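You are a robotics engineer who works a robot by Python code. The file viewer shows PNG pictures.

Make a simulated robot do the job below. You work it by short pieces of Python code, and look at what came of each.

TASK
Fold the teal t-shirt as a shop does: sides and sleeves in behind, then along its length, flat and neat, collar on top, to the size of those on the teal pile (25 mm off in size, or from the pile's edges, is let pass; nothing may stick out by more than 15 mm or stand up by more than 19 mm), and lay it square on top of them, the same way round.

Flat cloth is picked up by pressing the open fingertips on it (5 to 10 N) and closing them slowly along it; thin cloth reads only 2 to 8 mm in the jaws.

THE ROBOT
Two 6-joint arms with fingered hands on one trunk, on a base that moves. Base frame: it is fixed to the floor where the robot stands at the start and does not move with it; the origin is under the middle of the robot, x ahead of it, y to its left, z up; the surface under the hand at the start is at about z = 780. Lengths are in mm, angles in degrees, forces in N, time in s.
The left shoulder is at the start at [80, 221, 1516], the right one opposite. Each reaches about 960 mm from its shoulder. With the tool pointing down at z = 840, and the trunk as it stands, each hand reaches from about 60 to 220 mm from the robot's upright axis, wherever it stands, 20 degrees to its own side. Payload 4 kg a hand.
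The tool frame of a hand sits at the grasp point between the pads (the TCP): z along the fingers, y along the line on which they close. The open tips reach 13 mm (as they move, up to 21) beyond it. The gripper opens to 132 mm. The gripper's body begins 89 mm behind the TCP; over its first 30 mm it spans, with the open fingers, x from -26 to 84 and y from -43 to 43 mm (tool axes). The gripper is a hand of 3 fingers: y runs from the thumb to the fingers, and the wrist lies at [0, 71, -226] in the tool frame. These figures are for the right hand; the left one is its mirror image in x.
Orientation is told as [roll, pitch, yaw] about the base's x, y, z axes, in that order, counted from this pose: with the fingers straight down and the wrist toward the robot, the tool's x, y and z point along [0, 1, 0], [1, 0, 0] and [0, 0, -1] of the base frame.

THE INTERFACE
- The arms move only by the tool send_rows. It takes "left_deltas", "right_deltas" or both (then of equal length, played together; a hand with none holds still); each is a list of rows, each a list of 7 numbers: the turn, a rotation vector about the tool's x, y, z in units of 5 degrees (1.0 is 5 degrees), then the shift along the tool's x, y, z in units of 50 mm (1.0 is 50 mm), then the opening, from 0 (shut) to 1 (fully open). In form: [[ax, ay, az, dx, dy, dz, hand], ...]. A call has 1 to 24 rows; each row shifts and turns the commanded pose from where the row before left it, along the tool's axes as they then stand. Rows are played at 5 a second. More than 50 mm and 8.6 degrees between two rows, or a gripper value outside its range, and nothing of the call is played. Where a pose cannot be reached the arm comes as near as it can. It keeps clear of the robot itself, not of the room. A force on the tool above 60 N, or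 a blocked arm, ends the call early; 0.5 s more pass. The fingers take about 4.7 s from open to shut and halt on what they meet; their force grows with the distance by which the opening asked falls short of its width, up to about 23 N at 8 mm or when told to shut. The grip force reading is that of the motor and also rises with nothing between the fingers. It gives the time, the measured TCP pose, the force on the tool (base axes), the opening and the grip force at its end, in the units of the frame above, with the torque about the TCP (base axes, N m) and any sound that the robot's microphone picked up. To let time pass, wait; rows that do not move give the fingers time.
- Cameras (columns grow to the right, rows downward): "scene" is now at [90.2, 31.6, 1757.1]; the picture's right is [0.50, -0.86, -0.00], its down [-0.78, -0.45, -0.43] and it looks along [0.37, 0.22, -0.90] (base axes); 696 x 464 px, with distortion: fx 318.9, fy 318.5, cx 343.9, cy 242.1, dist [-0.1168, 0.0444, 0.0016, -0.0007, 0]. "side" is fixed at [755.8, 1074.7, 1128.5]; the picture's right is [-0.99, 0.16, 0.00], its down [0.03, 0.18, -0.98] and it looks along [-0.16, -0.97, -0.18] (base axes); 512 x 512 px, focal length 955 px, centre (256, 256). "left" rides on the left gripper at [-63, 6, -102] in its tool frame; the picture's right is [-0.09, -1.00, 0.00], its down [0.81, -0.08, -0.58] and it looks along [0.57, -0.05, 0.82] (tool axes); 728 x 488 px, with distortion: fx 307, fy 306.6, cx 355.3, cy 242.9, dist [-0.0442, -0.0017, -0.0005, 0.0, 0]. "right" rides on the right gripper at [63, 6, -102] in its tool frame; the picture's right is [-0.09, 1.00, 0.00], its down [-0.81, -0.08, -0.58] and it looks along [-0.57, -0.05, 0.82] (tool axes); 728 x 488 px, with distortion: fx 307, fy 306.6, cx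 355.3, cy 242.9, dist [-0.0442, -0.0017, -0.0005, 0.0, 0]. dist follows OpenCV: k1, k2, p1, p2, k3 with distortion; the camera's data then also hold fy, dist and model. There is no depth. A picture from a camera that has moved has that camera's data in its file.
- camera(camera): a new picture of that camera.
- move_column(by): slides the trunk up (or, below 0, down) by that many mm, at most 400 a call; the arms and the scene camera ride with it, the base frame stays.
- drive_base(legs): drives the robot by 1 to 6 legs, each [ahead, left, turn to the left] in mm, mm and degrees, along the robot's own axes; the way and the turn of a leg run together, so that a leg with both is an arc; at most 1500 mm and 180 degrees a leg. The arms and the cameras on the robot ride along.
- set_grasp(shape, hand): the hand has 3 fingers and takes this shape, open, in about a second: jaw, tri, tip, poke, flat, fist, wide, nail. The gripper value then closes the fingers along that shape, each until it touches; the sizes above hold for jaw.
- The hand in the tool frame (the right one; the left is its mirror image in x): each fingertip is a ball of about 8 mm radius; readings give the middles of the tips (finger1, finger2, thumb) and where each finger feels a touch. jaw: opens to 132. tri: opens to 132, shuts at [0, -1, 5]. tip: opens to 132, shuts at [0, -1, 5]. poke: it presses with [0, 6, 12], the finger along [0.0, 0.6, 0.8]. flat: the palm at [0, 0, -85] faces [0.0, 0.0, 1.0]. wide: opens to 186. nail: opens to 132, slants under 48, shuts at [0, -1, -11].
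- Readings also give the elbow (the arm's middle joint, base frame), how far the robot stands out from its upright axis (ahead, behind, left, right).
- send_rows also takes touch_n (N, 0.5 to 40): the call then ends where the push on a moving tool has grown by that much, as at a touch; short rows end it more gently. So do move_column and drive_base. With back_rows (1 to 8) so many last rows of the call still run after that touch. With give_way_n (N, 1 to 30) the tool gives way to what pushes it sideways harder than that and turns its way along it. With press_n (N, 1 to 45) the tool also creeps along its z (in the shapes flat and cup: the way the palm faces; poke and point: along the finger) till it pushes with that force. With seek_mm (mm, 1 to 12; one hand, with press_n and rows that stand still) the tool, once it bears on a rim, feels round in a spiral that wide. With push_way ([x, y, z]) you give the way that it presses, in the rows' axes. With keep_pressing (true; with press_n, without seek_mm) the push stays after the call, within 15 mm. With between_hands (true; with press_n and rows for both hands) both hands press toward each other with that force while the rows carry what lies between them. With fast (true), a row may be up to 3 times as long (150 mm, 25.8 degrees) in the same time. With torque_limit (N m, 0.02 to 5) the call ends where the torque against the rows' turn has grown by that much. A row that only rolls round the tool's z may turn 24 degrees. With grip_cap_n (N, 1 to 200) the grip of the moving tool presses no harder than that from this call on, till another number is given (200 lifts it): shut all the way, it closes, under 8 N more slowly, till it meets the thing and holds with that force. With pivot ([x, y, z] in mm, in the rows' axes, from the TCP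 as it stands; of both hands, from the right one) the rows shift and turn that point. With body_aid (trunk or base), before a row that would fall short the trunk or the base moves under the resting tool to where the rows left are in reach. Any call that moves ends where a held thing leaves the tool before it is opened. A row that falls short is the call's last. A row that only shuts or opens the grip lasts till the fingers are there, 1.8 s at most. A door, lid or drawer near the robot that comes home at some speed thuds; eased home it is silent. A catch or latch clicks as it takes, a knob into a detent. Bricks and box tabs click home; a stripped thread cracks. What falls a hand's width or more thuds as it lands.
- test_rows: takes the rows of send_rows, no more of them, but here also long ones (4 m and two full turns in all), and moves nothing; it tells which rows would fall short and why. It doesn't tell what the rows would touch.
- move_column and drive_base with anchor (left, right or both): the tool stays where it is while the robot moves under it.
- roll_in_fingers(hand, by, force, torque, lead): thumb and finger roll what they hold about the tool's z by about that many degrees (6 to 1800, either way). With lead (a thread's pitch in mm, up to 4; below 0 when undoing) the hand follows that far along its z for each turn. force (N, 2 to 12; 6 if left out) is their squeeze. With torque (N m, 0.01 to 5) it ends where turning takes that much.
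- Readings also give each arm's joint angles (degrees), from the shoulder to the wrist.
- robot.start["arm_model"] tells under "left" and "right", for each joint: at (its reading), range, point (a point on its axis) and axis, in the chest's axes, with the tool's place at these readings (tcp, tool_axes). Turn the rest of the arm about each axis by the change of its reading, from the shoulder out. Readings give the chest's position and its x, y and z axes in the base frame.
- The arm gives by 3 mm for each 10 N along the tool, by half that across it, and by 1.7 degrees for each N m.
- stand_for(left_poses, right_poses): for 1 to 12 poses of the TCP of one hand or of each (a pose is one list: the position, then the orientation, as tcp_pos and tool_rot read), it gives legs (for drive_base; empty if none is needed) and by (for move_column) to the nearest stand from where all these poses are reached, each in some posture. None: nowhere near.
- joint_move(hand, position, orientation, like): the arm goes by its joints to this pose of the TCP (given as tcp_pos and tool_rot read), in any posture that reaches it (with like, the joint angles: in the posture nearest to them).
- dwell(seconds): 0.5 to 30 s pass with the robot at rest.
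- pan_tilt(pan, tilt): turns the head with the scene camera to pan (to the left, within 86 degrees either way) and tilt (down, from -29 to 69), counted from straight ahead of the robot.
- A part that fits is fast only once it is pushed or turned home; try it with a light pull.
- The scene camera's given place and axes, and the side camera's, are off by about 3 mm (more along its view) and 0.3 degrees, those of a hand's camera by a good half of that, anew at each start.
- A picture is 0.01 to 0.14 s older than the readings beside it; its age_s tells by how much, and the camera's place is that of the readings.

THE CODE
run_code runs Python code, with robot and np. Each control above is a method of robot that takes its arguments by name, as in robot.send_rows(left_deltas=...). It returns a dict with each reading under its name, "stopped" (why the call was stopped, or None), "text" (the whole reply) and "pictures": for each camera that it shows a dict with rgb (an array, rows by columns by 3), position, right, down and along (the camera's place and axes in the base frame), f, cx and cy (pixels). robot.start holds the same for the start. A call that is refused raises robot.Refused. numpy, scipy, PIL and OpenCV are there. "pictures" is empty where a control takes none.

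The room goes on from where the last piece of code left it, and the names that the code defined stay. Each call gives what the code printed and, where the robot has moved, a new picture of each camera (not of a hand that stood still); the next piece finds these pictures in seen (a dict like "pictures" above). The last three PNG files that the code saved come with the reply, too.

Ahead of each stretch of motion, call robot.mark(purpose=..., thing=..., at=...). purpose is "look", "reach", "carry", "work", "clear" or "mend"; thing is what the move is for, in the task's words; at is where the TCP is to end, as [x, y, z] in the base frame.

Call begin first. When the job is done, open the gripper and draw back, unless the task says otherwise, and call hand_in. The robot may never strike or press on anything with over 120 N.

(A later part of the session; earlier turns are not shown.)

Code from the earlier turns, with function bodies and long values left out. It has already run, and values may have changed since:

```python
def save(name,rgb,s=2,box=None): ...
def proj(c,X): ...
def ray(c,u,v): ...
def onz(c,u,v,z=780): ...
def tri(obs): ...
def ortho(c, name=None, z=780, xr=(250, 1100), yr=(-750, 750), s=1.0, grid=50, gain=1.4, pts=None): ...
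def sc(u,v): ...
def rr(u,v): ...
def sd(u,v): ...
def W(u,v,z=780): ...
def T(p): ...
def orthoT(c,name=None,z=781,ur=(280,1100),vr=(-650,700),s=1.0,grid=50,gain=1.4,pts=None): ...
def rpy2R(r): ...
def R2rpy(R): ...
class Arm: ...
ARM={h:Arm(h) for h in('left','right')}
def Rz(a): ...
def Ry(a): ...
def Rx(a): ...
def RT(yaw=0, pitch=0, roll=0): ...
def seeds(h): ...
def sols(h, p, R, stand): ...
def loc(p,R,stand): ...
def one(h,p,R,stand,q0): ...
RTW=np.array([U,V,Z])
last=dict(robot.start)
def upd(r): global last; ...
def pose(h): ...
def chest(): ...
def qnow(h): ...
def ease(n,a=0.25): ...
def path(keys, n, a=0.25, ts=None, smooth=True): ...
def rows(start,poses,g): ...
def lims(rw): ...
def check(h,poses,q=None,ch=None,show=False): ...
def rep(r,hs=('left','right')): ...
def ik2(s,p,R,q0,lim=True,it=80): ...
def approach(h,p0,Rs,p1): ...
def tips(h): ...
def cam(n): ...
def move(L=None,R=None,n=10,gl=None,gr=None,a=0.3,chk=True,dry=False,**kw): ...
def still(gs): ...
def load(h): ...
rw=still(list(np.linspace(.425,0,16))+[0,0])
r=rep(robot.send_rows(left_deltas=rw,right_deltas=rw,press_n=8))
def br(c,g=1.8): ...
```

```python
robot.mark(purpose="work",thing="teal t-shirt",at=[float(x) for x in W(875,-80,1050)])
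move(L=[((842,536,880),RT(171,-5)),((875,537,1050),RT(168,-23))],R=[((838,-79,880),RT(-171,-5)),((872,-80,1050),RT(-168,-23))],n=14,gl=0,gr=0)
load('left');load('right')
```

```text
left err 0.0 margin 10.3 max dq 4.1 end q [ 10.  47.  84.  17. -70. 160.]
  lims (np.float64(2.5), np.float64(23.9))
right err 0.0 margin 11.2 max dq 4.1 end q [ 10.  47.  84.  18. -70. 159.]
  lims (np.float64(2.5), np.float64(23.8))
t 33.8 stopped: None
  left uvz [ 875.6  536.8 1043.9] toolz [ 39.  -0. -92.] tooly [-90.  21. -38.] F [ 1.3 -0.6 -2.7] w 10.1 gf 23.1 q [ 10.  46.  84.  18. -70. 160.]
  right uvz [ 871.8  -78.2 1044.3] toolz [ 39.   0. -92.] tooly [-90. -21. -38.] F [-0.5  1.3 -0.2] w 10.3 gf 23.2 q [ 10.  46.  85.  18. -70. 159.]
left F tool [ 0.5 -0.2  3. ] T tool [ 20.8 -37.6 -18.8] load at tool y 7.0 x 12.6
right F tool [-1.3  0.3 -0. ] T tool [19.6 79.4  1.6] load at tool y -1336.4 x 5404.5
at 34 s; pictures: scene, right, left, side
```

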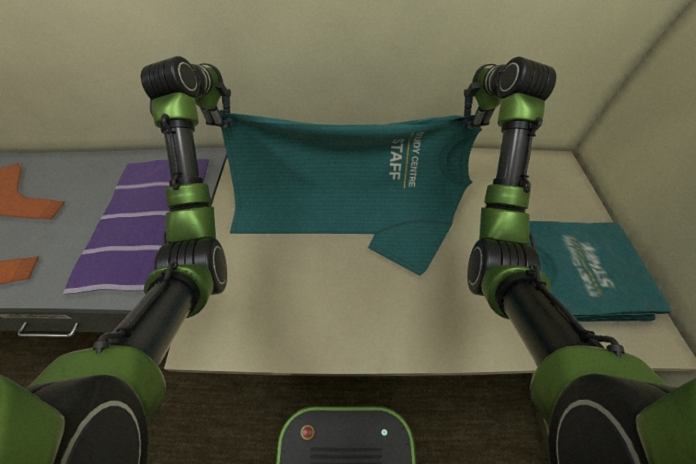

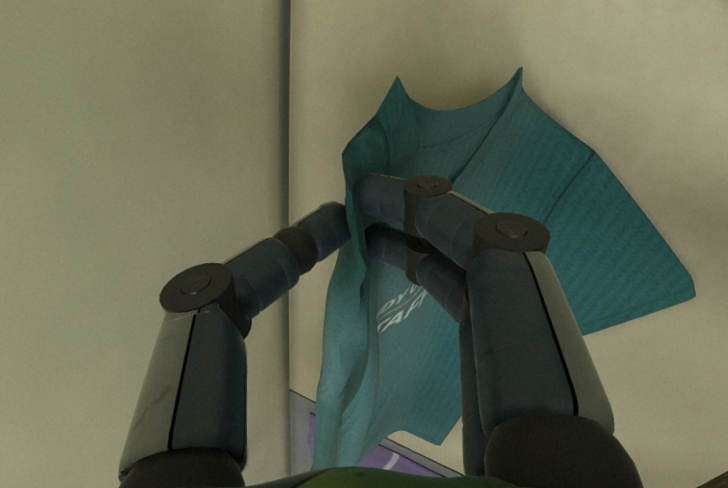

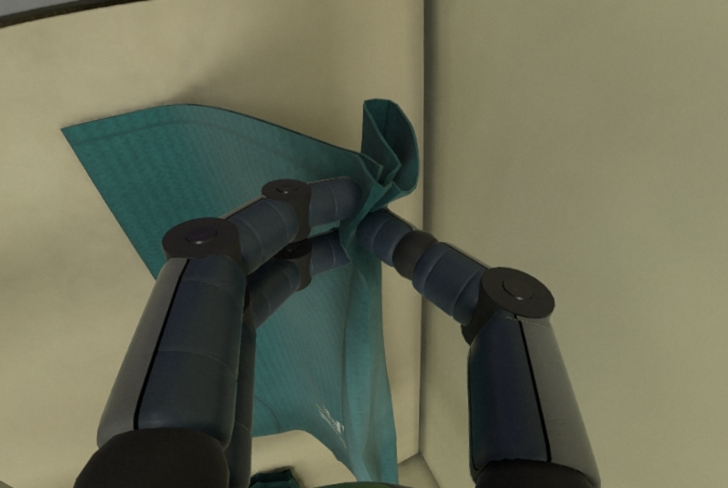

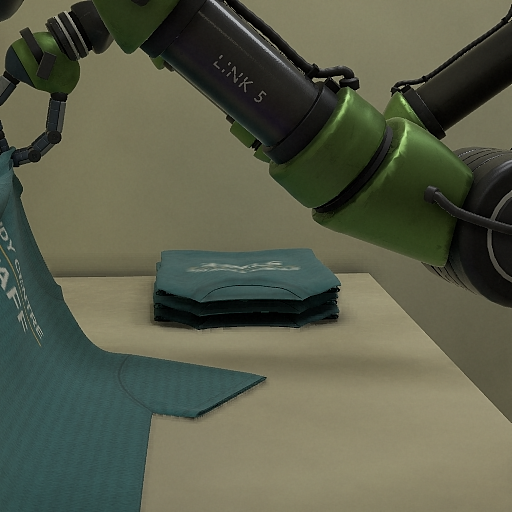

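```python
robot.mark(purpose="work",thing="teal t-shirt",at=[float(x) for x in W(945,-81,1305)])
move(L=[((905,539,1180),RT(167,-35)),((947,540,1305),RT(166,-46))],R=[((903,-80,1180),RT(-167,-35)),((945,-81,1305),RT(-166,-46))],n=14,gl=0,gr=0)
load('left');load('right')
```

```text
left err 0.0 margin 12.1 max dq 2.3 end q [ 10.  68.  75.  22. -60. 157.]
  lims (np.float64(2.2), np.float64(24.7))
right err 0.0 margin 12.8 max dq 2.3 end q [ 11.  68.  75.  23. -60. 157.]
  lims (np.float64(2.2), np.float64(24.7))
t 37.3 stopped: None
  left uvz [ 947.1  539.7 1305.3] toolz [ 72.   0. -69.] tooly [-67.  24. -70.] F [ 1.7 -0.9 -3.1] w 9.6 gf 22.3 q [ 10.  67.  76.  22. -60. 157.]
  right uvz [ 944.7  -80.7 1305.2] toolz [ 72.  -0. -69.] tooly [-67. -24. -70.] F [-0.7  1.4  1.2] w 10.1 gf 22.9 q [ 11.  67.  76.  22. -61. 157.]
left F tool [1.1 0.8 3.4] T tool [160.3 -87.5  18.7] load at tool y 47.7 x 26.0
right F tool [-1.3 -0.7 -1.4] T tool [-177.9   25.5    2.3] load at tool y 130.9 x 18.8
at 37 s; pictures: scene, right, left, side
```

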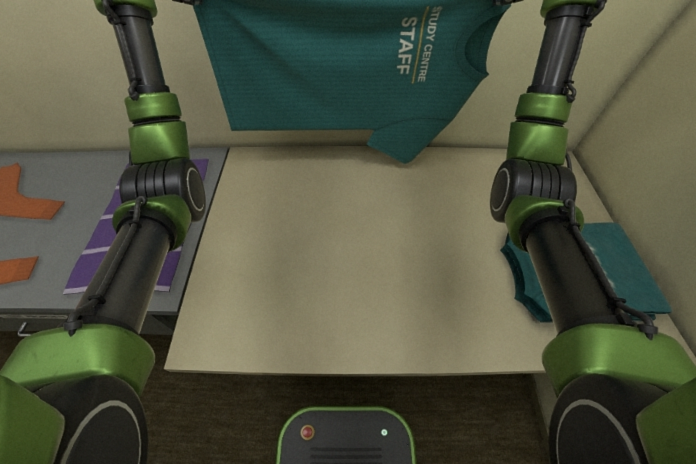

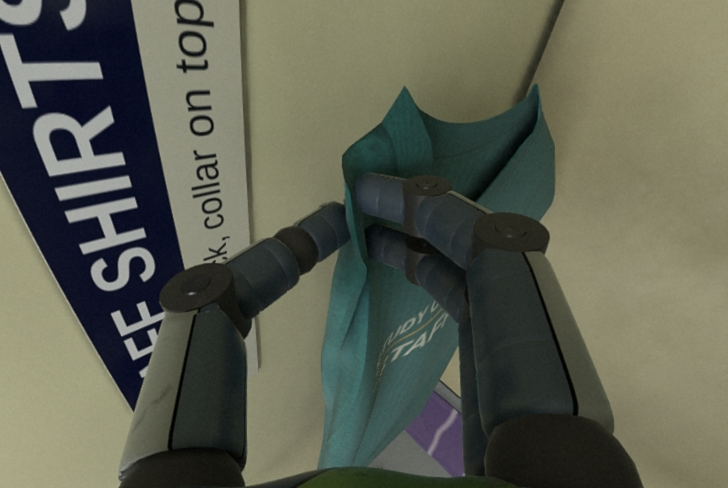

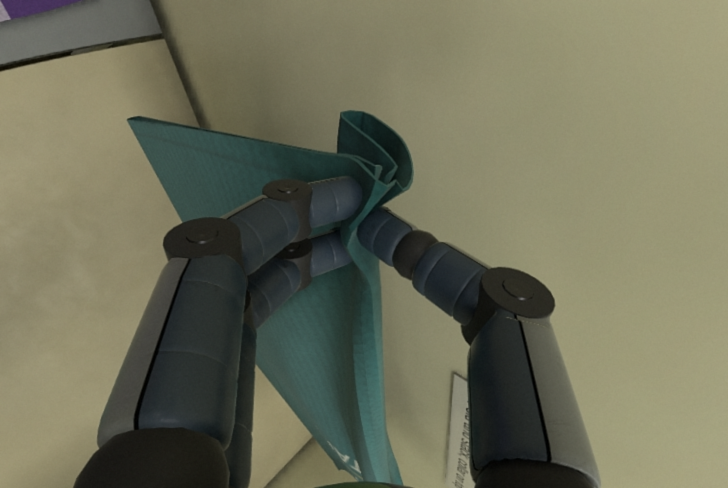

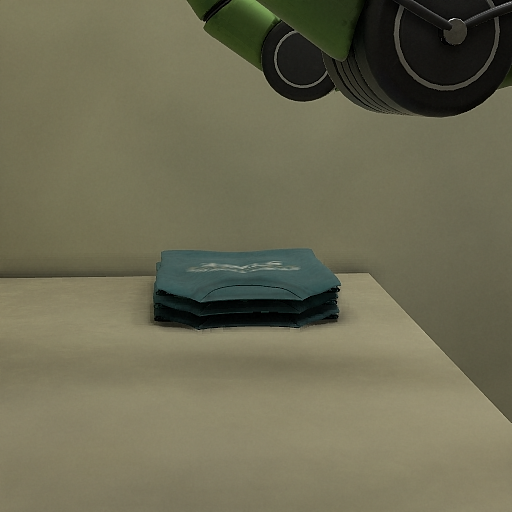

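```python
S4=dict(seen); c=seen['scene']
def onu(c,px,py,u):
    d=RTW@ray(c,px,py);o=RTW@c['position']; return o+d*(u-o[0])/d[0]
for nm,p in dict(tip=(408,163),low=(367,143),armpit=(374,130),hem=(231,130),shoulder=(488,73)).items():
    print(nm,onu(c,*p,930),onu(c,*p,950),onu(c,*p,970),T(onz(c,*p,781)))
print(tri([(c,231,130),(seen['left'],129,118)]), T(tri([(c,231,130),(seen['left'],129,118)])[0]))
save('a.png',br(c),4,(190,0,530,200))
```

```text
tip [930.   32.  836.2] [950.   26.6 818.1] [970.   21.3 800. ] [990.9  15.7 781. ]
low [930.  165.6 913.3] [950.  163.7 897.2] [970.  161.9 881.2] [1094.6  150.6  781. ]
armpit [930.  148.3 959.6] [950.  146.1 944.8] [970.  143.8 929.9] [1170.6  121.1  781. ]
hem [930.  554.9 964.6] [950.  563.4 949.9] [970.  571.9 935.2] [1179.5  660.8  781. ]
shoulder [ 930.  -119.9 1136. ] [ 950.  -129.2 1125.8] [ 970.  -138.6 1115.6] [1626.9 -446.   781. ]
(array([998.3, 478.1, 948.3]), [array([ 0.1, -0.1]), array([-0.2, -0.2])]) [952.3 564.1 948.3]
at 37 s; pictures: a.png
```

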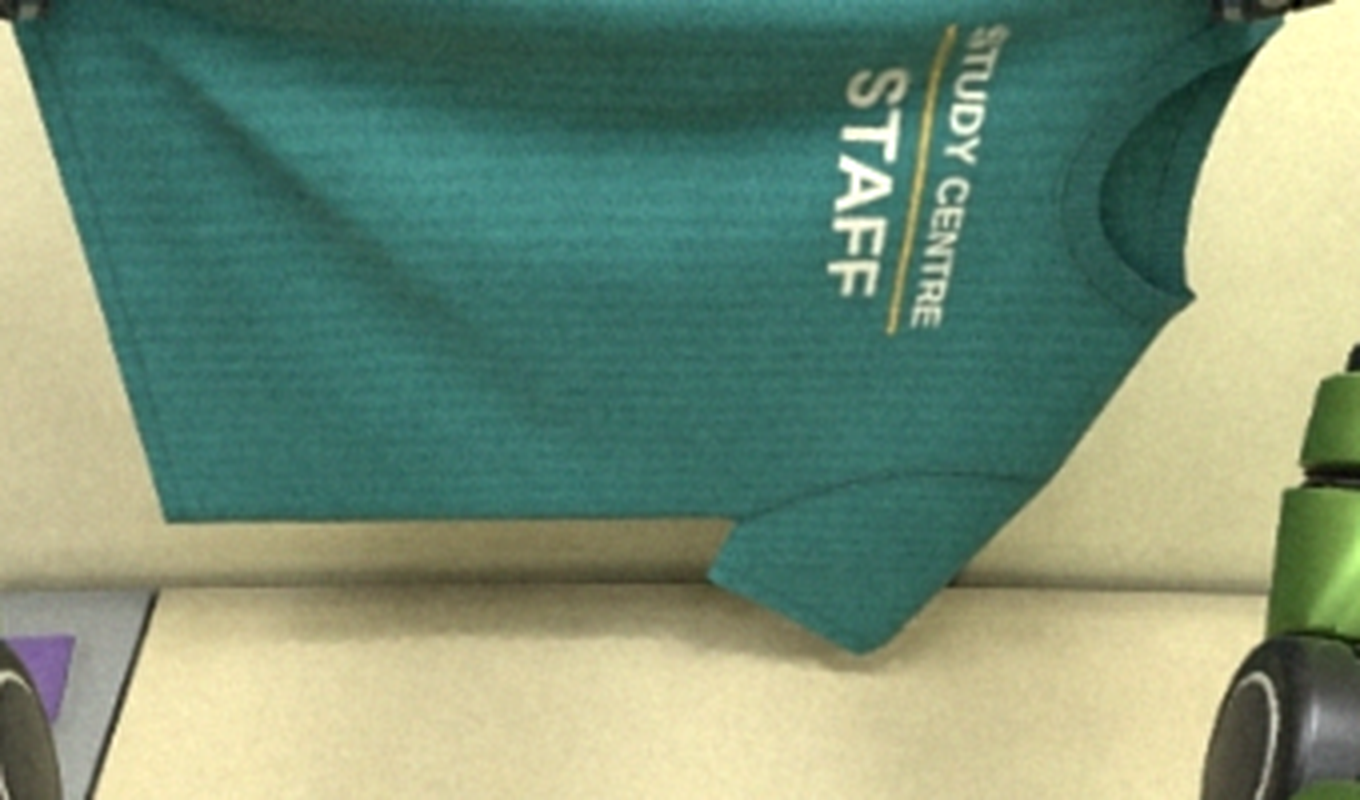

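```python
kp=[(936,1281,-46),(880,1238,-45),(800,1176,-44),(700,1086,-42),(590,976,-40),(490,876,-37),(425,814,-35)]
KL=[((u+1,540,z),RT(166,p)) for u,z,p in kp]; KR=[((u,-81,z),RT(-166,p)) for u,z,p in kp]
check('right',path([pose('right')]+KR,24,a=.2),show=True)
move(L=KL,R=KR,n=24,gl=0,gr=0,a=.2,dry=True)
```

```text
[ 942.  -81. 1296.] [ 11.  66.  77.  23. -60. 157.] 0.0 elbow [ 498.  -54. 1155.] wrist [ 728.  -98. 1406.]
   [ 936.  -81. 1281.] [ 11.  64.  80.  23. -61. 157.] 0.0 elbow [ 493.  -54. 1140.] wrist [ 722.  -98. 1392.]
   [ 921.  -81. 1265.] [ 11.  61.  84.  23. -62. 157.] 0.0 elbow [ 484.  -54. 1119.] wrist [ 708.  -98. 1377.]
   [ 894.  -81. 1248.] [ 12.  56.  91.  23. -65. 158.] 0.0 elbow [ 471.  -54. 1093.] wrist [ 682.  -98. 1361.]
   [ 866.  -81. 1227.] [ 12.  51.  99.  23. -68. 159.] 0.0 elbow [ 454.  -55. 1065.] wrist [ 654.  -98. 1342.]
   [ 838.  -81. 1206.] [ 13.  46. 105.  23. -70. 159.] 0.0 elbow [ 435.  -54. 1039.] wrist [ 627.  -98. 1322.]
   [ 810.  -81. 1184.] [ 14.  42. 111.  24. -72. 159.] 0.0 elbow [ 415.  -53. 1015.] wrist [ 600.  -98. 1301.]
   [ 783.  -81. 1162.] [ 14.  37. 117.  24. -73. 159.] 0.0 elbow [392. -51. 992.] wrist [ 574.  -98. 1281.]
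   [ 757.  -81. 1139.] [ 15.  32. 121.  25. -73. 159.] 0.0 elbow [367. -48. 971.] wrist [ 549.  -98. 1259.]
   [ 731.  -81. 1115.] [ 16.  27. 126.  26. -73. 159.] 0.0 elbow [339. -44. 952.] wrist [ 524.  -98. 1238.]
   [ 705.  -81. 1091.] [ 17.  21. 130.  27. -73. 158.] 0.0 elbow [309. -39. 935.] wrist [ 499.  -98. 1216.]
   [ 680.  -81. 1067.] [ 18.  16. 133.  29. -72. 156.] 0.0 elbow [277. -31. 920.] wrist [ 475.  -98. 1193.]
   [ 655.  -81. 1042.] [ 20.  10. 136.  31. -70. 154.] 0.0 elbow [242. -22. 907.] wrist [ 451.  -98. 1170.]
   [ 631.  -81. 1017.] [ 21.   4. 138.  33. -68. 151.] 0.0 elbow [205. -11. 899.] wrist [ 428.  -98. 1146.]
   [606. -81. 992.] [ 23.  -2. 140.  35. -65. 148.] 0.0 elbow [168.   3. 894.] wrist [ 404.  -98. 1123.]
   [581. -81. 967.] [ 25.  -8. 141.  39. -63. 143.] 0.0 elbow [132.  19. 894.] wrist [ 381.  -98. 1100.]
   [557. -81. 943.] [ 27. -14. 142.  42. -60. 138.] 0.0 elbow [ 98.  37. 897.] wrist [ 358.  -98. 1078.]
   [532. -81. 918.] [ 30. -20. 142.  47. -59. 132.] 0.0 elbow [ 68.  58. 904.] wrist [ 335.  -98. 1055.]
   [507. -81. 893.] [ 34. -25. 141.  52. -58. 125.] 0.0 elbow [ 43.  81. 914.] wrist [ 312.  -98. 1033.]
   [482. -81. 869.] [ 38. -30. 140.  57. -58. 118.] 0.0 elbow [ 25. 106. 925.] wrist [ 288.  -98. 1011.]
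   [460. -81. 847.] [ 42. -33. 139.  62. -59. 110.] 0.0 elbow [ 16. 129. 936.] wrist [268. -98. 992.]
   [443. -81. 831.] [ 46. -36. 138.  65. -61. 105.] 0.0 elbow [ 14. 148. 944.] wrist [252. -98. 978.]
   [431. -81. 820.] [ 49. -37. 137.  67. -63. 101.] 0.0 elbow [ 16. 161. 949.] wrist [241. -98. 968.]
   [425. -81. 814.] [ 51. -38. 136.  68. -64.  99.] 0.0 elbow [ 18. 168. 951.] wrist [235. -98. 962.]
right err 0.0 margin 5.0 max dq 7.7 end q [ 51. -38. 136.  68. -64.  99.]
left err 0.0 margin 4.6 max dq 7.9 end q [ 49. -39. 137.  68. -62.  99.]
  lims (np.float64(0.8), np.float64(35.5))
right err 0.0 margin 5.0 max dq 7.7 end q [ 51. -38. 136.  68. -64.  99.]
  lims (np.float64(0.8), np.float64(35.6))
left hand would fall short: row 19, 20, 21, 22, 23, 24 (row 19: the arm would meet the robot's body; short by 13.0 mm and 0.0 degrees; the last pose is in reach with the trunk moved by 300.0 mm; with body_aid the robot looks for a place from which the rows are in reach)
right hand would fall short: row 19, 20, 21, 22, 23, 24 (row 19: the arm would meet the robot's body; short by 7.0 mm and 0.0 degrees; the last pose is in reach with the trunk moved by 300.0 mm; with body_aid the robot looks for a place from which the rows are in reach)
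left fingertips at the last pose, as now bent (base frame): [[471.0, 515.0, 811.0], [464.0, 492.0, 807.0], [478.0, 499.0, 818.0]]
right fingertips at the last pose, as now bent (base frame): [[413.0, -136.0, 808.0], [410.0, -113.0, 803.0], [424.0, -121.0, 818.0]]
at 38 s; pictures: scene, side
```

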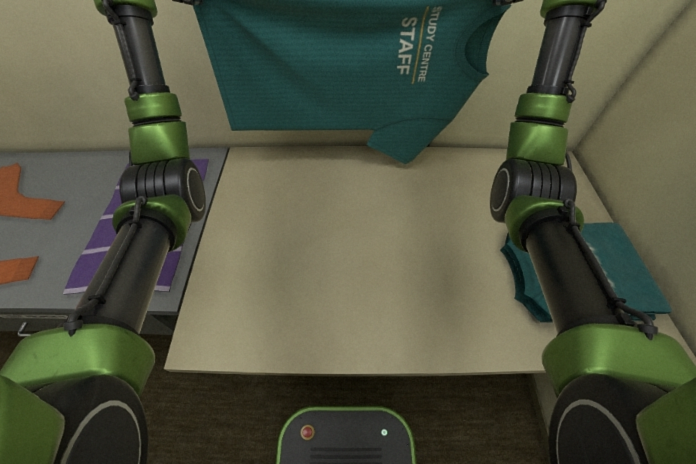

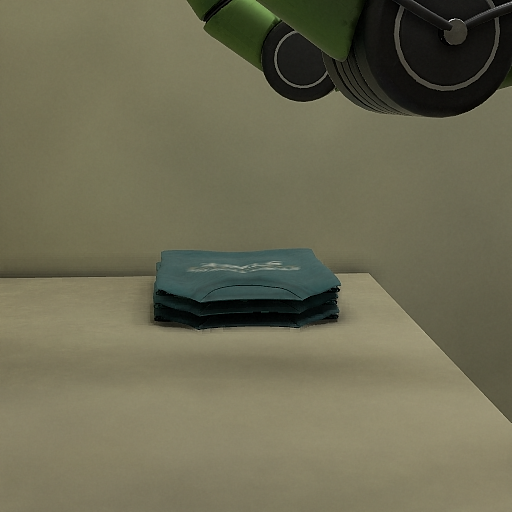

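```python
def laydown(ue,pe,ye):
    kp=[(936,1281,-46,166),(880,1238,-42,166),(800,1176,-37,167),(700,1086,-31,169),(590,972,-24,172),(ue+60,872,pe-4,ye-2),(ue,812,pe,ye)]
    return [((u+1,540,z),RT(y,p)) for u,z,p,y in kp],[((u,-81,z),RT(-y,p)) for u,z,p,y in kp]
for ue,pe,ye in[(430,-15,180),(435,-20,182),(440,-12,178),(450,-20,180),(430,-5,178)]:
    KL,KR=laydown(ue,pe,ye)
    pl=path([pose('left')]+KL,24,a=.2);pr=path([pose('right')]+KR,24,a=.2)
    q=check('right',pr); c0,C0=chest(); print('elbow',C0@ARM['right'].fk(q)[3][2]+c0)
    t=robot.test_rows(left_deltas=rows(pose('left'),pl,0),right_deltas=rows(pose('right'),pr,0))['text']
    print(ue,pe,ye,[l[:150] for l in t.split('\n') if 'fingertips' not in l])
```

```text
right err 0.0 margin 4.2 max dq 6.5 end q [ 31. -30. 141.  28. -64. 147.]
elbow [ 15.3  91.5 925.3]
430 -15 180 ["left hand would fall short: row 21, 22, 23, 24 (row 21: the arm would meet the robot's body; short by 5.0 mm and 0.0 degrees; the last pose is in reac", "right hand would fall short: row 22, 23, 24 (row 22: the arm would meet the robot's body; short by 22.0 mm and 1.0 degrees; the last pose is in reach "]
right err 0.0 margin 4.3 max dq 6.7 end q [ 33. -32. 140.  32. -57. 145.]
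elbow [  3.7 103.1 932.8]
435 -20 182 ["left hand would fall short: row 21, 22, 23, 24 (row 21: the arm would meet the robot's body; short by 28.0 mm and 1.0 degrees; the last pose is in rea", "right hand would fall short: row 21, 22, 23, 24 (row 21: the arm would meet the robot's body; short by 20.0 mm and 1.0 degrees; the last pose is in re"]
right err 0.0 margin 5.9 max dq 6.5 end q [ 29. -26. 140.  25. -68. 150.]
elbow [ 32.9  74.3 915.8]
440 -12 178 ["left hand would fall short: row 23, 24 (row 23: the arm would meet the robot's body; short by 14.0 mm and 1.0 degrees; the last pose is in reach with ", "right hand would fall short: row 23, 24 (row 23: the arm would meet the robot's body; short by 7.0 mm and 0.0 degrees; the last pose is in reach with "]
right err 0.0 margin 6.0 max dq 6.4 end q [ 31. -30. 139.  32. -58. 145.]
elbow [ 14.3  90.5 925.5]
450 -20 180 ["left hand would fall short: row 21, 22, 23, 24 (row 21: the arm would meet the robot's body; short by 8.0 mm and 0.0 degrees; the last pose is in reac", "right hand would fall short: row 22, 23, 24 (row 22: the arm would meet the robot's body; short by 23.0 mm and 1.0 degrees; the last pose is in reach "]
right err 0.0 margin 6.2 max dq 6.5 end q [ 27. -22. 140.  20. -77. 154.]
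elbow [ 49.6  60.8 908.8]
430 -5 178 ['every row is in reach']
at 38 s; pictures: scene, side
```

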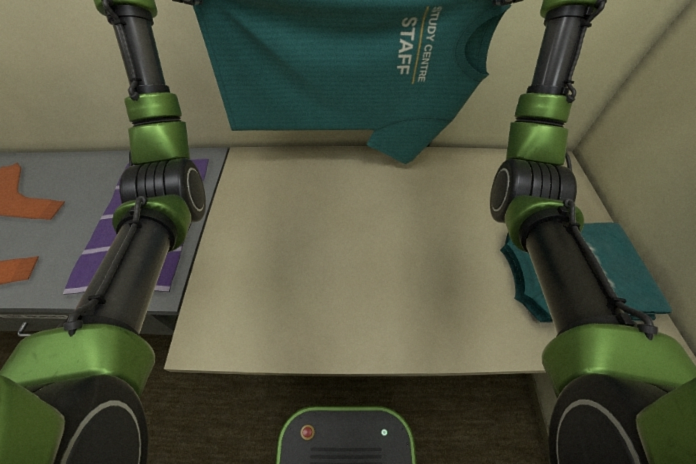

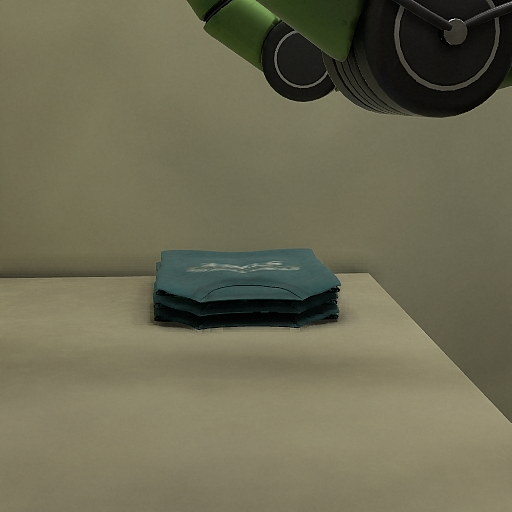

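```python
kp=[(944,1279,-45,166),(895,1239,-42,166),(808,1174,-36,167),(704,1086,-29,169),(592,972,-21,172),(490,868,-11,175),(432,808,-5.5,177)]
KL,KR=[((u+2,540,z),RT(y,p)) for u,z,p,y in kp],[((u,-81,z),RT(-y,p)) for u,z,p,y in kp]
pl=path([pose('left')]+KL,24,a=.22);pr=path([pose('right')]+KR,24,a=.22)
rl,rr_=rows(pose('left'),pl,0),rows(pose('right'),pr,0)
t=robot.test_rows(left_deltas=rl,right_deltas=rr_)['text']; print(t[:300],lims(rl))
if t.startswith('every row'):
    robot.mark(purpose="work",thing="teal t-shirt",at=[float(x) for x in W(432,-81,808)])
    r=rep(robot.send_rows(left_deltas=rl,right_deltas=rr_))
    orthoT(cam('scene'),'a.png',vr=(-300,700),s=1.3)
```

```text
every row is in reach
left fingertips at the last pose, as now bent (base frame): [[475.0, 513.0, 806.0], [471.0, 489.0, 805.0], [487.0, 499.0, 808.0]]
right fingertips at the last pose, as now bent (base frame): [[415.0, -135.0, 804.0], [415.0, -111.0, 802.0], [433.0, -124.0, 807.0]] (np.float64(2.6), np.float64(36.1))
t 44.3 stopped: None
  left uvz [433.7 540.3 807.9] toolz [  10.    0. -100.] tooly [-99.   5. -10.] F [ 1.  -0.1 -1.3] w 8.9 gf 22.9 q [ 25. -23. 139.  20. -75. 154.]
  right uvz [433.1 -85.7 807.3] toolz [  10.   -0. -100.] tooly [-99.  -6. -10.] F [0.1 1.  0.3] w 10.3 gf 23.3 q [ 28. -22. 138.  22. -76. 151.]
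at 44 s; pictures: scene, right, left, side, a.png
```

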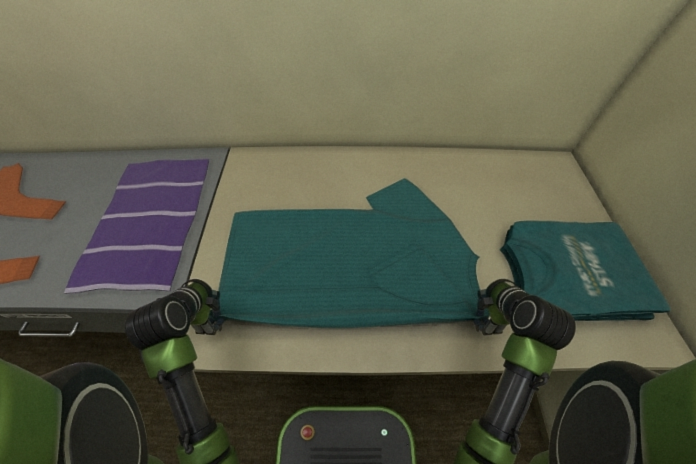

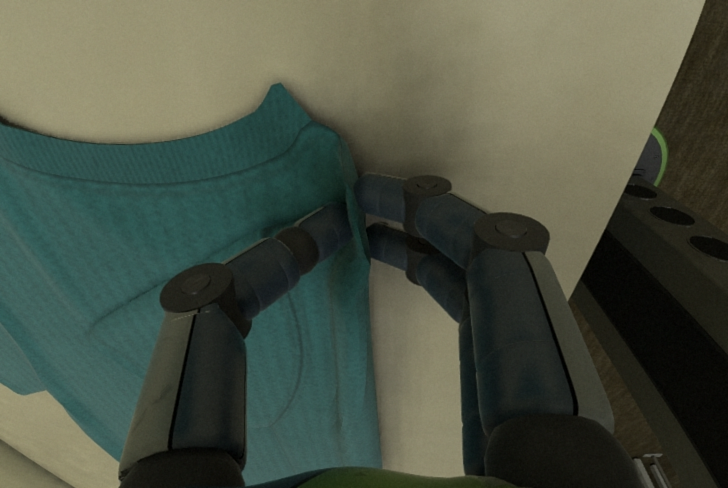

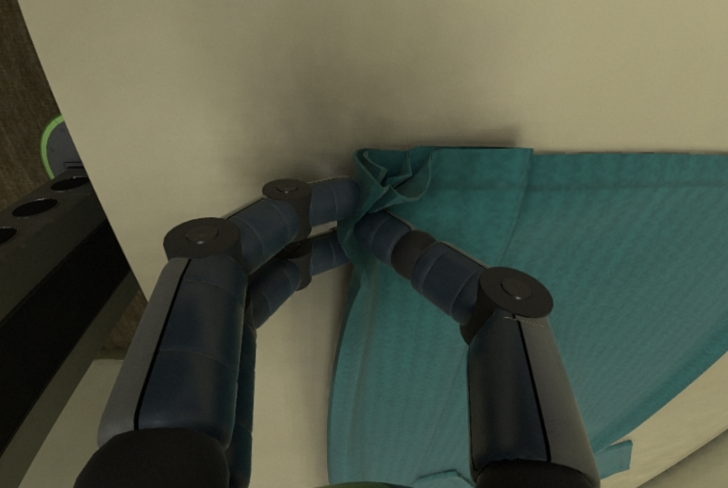

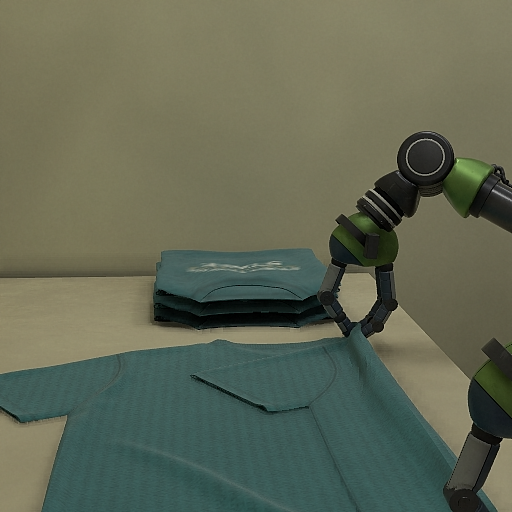

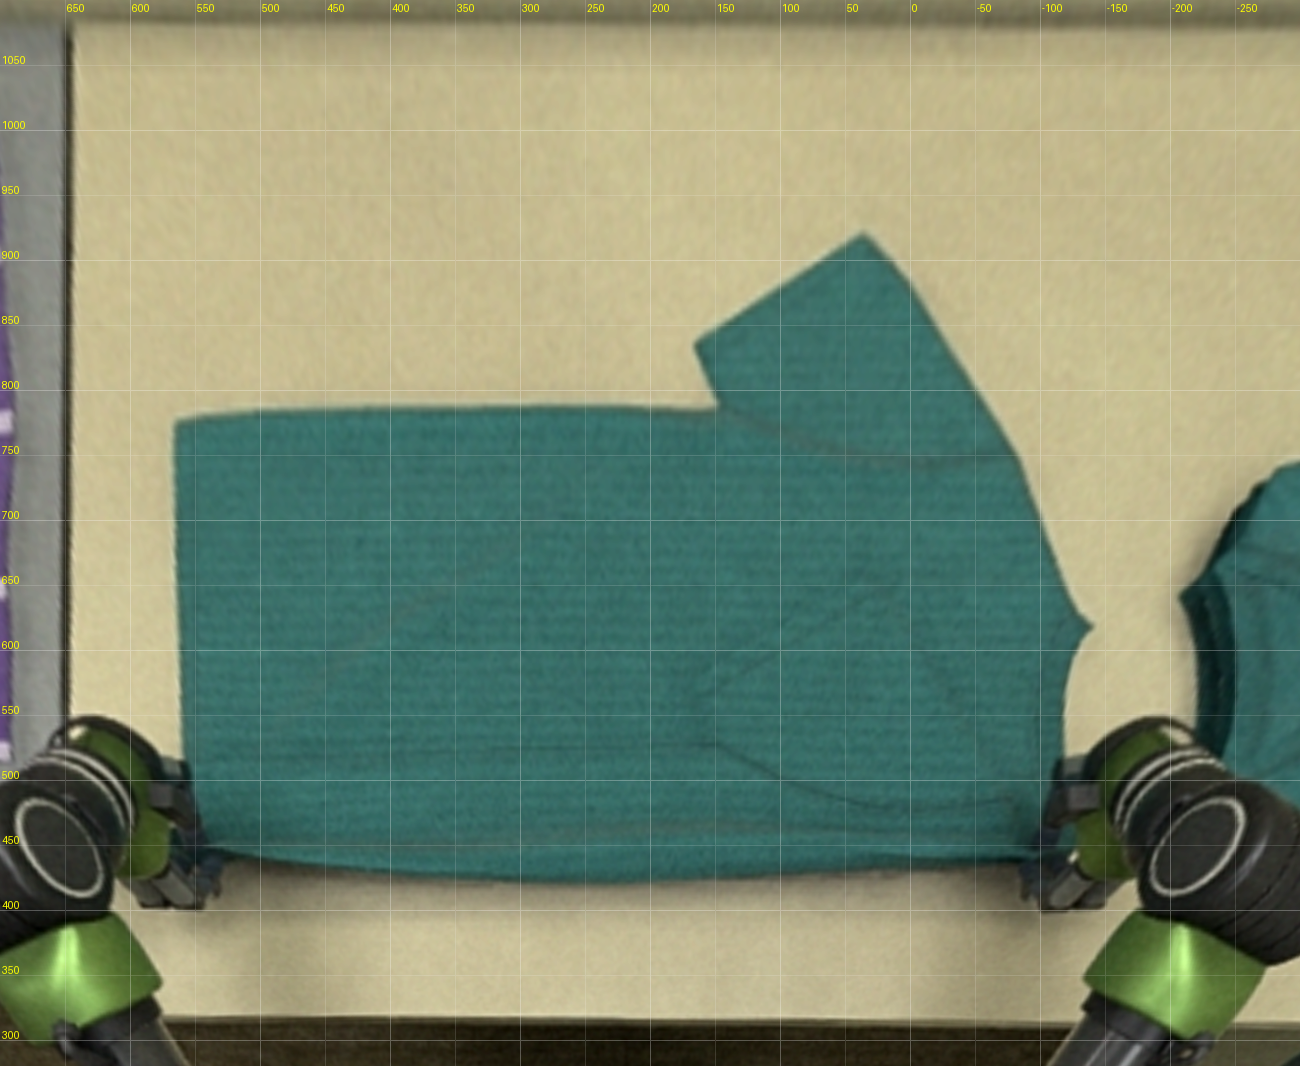

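```python
robot.mark(purpose="clear",thing="teal t-shirt",at=[float(x) for x in W(445,-82,875)])
args={}
for h in('left','right'):
    p,R=pose(h)
    ps=[(p+[0,0,0.5*k],R) for k in range(1,8)]
    ps+=path([ps[-1],(p+[2,0,35],R),(p+[18,0,70],R)],6,a=.3)
    args[h+'_deltas']=rows((p,R),ps,[.11,.15,.19,.23,.27,.31,.33]+[.33]*6)
print(robot.test_rows(**args)['text'][:200])
r=rep(robot.send_rows(**args))
orthoT(cam('scene'),'a.png',vr=(-300,700),s=1.3)
```

```text
every row is in reach
left fingertips at the last pose, as now bent (base frame): [[491.0, 512.0, 874.0], [489.0, 488.0, 874.0], [503.0, 498.0, 878.0]]
right fingertips at the last pose, as now bent (
t 49.2 stopped: None
  left uvz [451.3 540.5 878.1] toolz [  10.    0. -100.] tooly [-99.   5. -10.] F [ 0.6  0.9 -2.1] w 42.2 gf 0.2 q [ 23. -13. 145.  18. -89. 161.]
  right uvz [450.5 -85.9 876.7] toolz [   9.   -0. -100.] tooly [-99.  -6.  -9.] F [-0.2  0.2  0. ] w 41.0 gf 0.1 q [ 26. -13. 144.  20. -90. 158.]
at 49 s; pictures: scene, right, left, side, a.png
```

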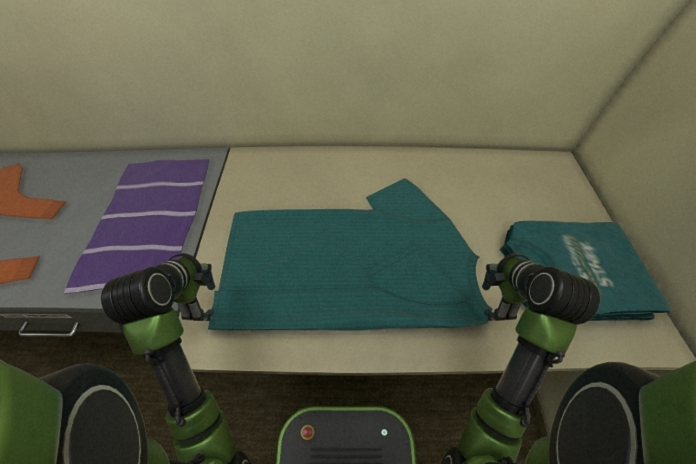

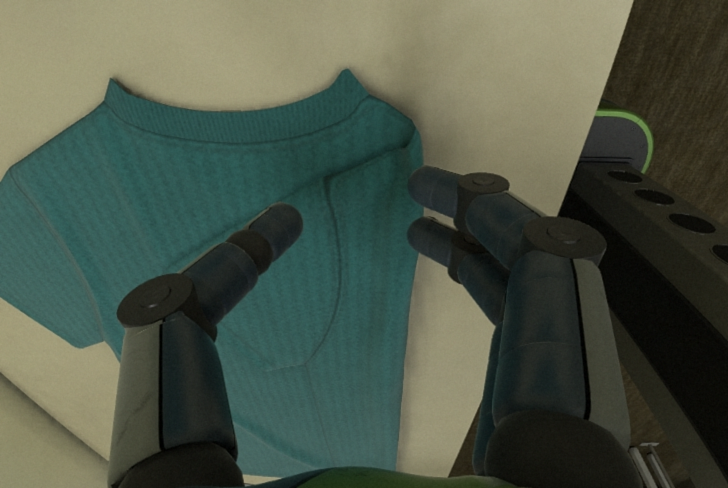

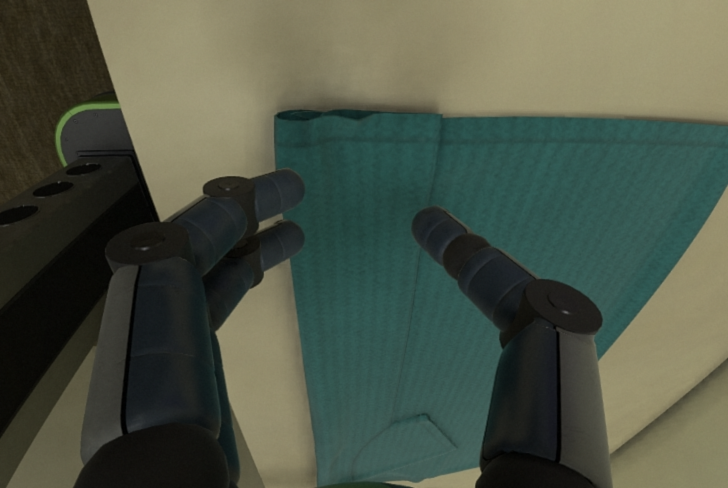

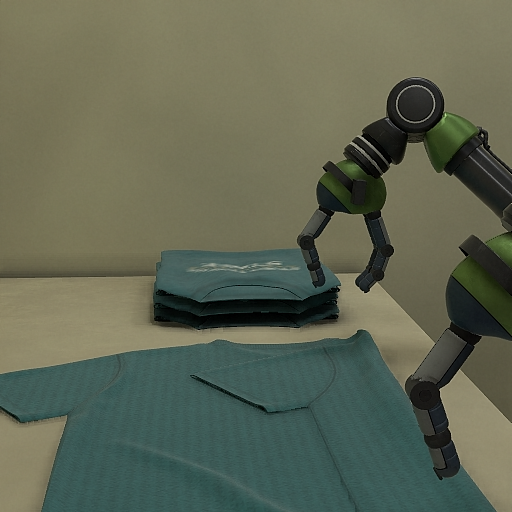

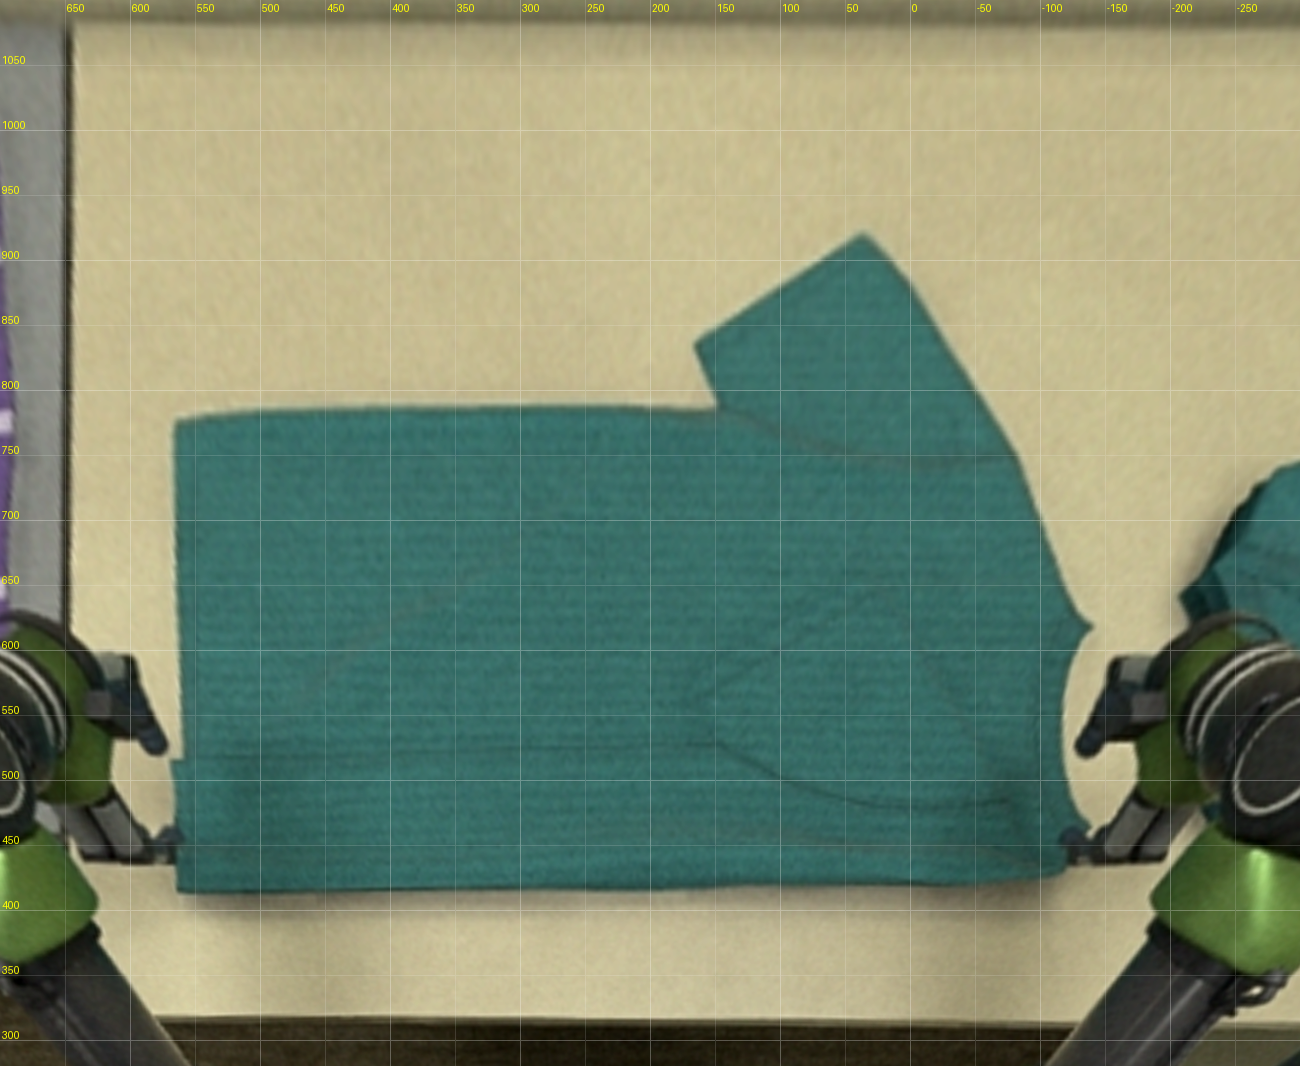

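```python
S5=dict(seen)
save('a.png',br(seen['side']),4,(170,290,512,512))
save('b.png',br(seen['right']),4,(250,40,560,330))
save('c.png',br(seen['left']),4,(230,70,560,330))
```

```text
at 49 s; pictures: a.png, b.png, c.png
```

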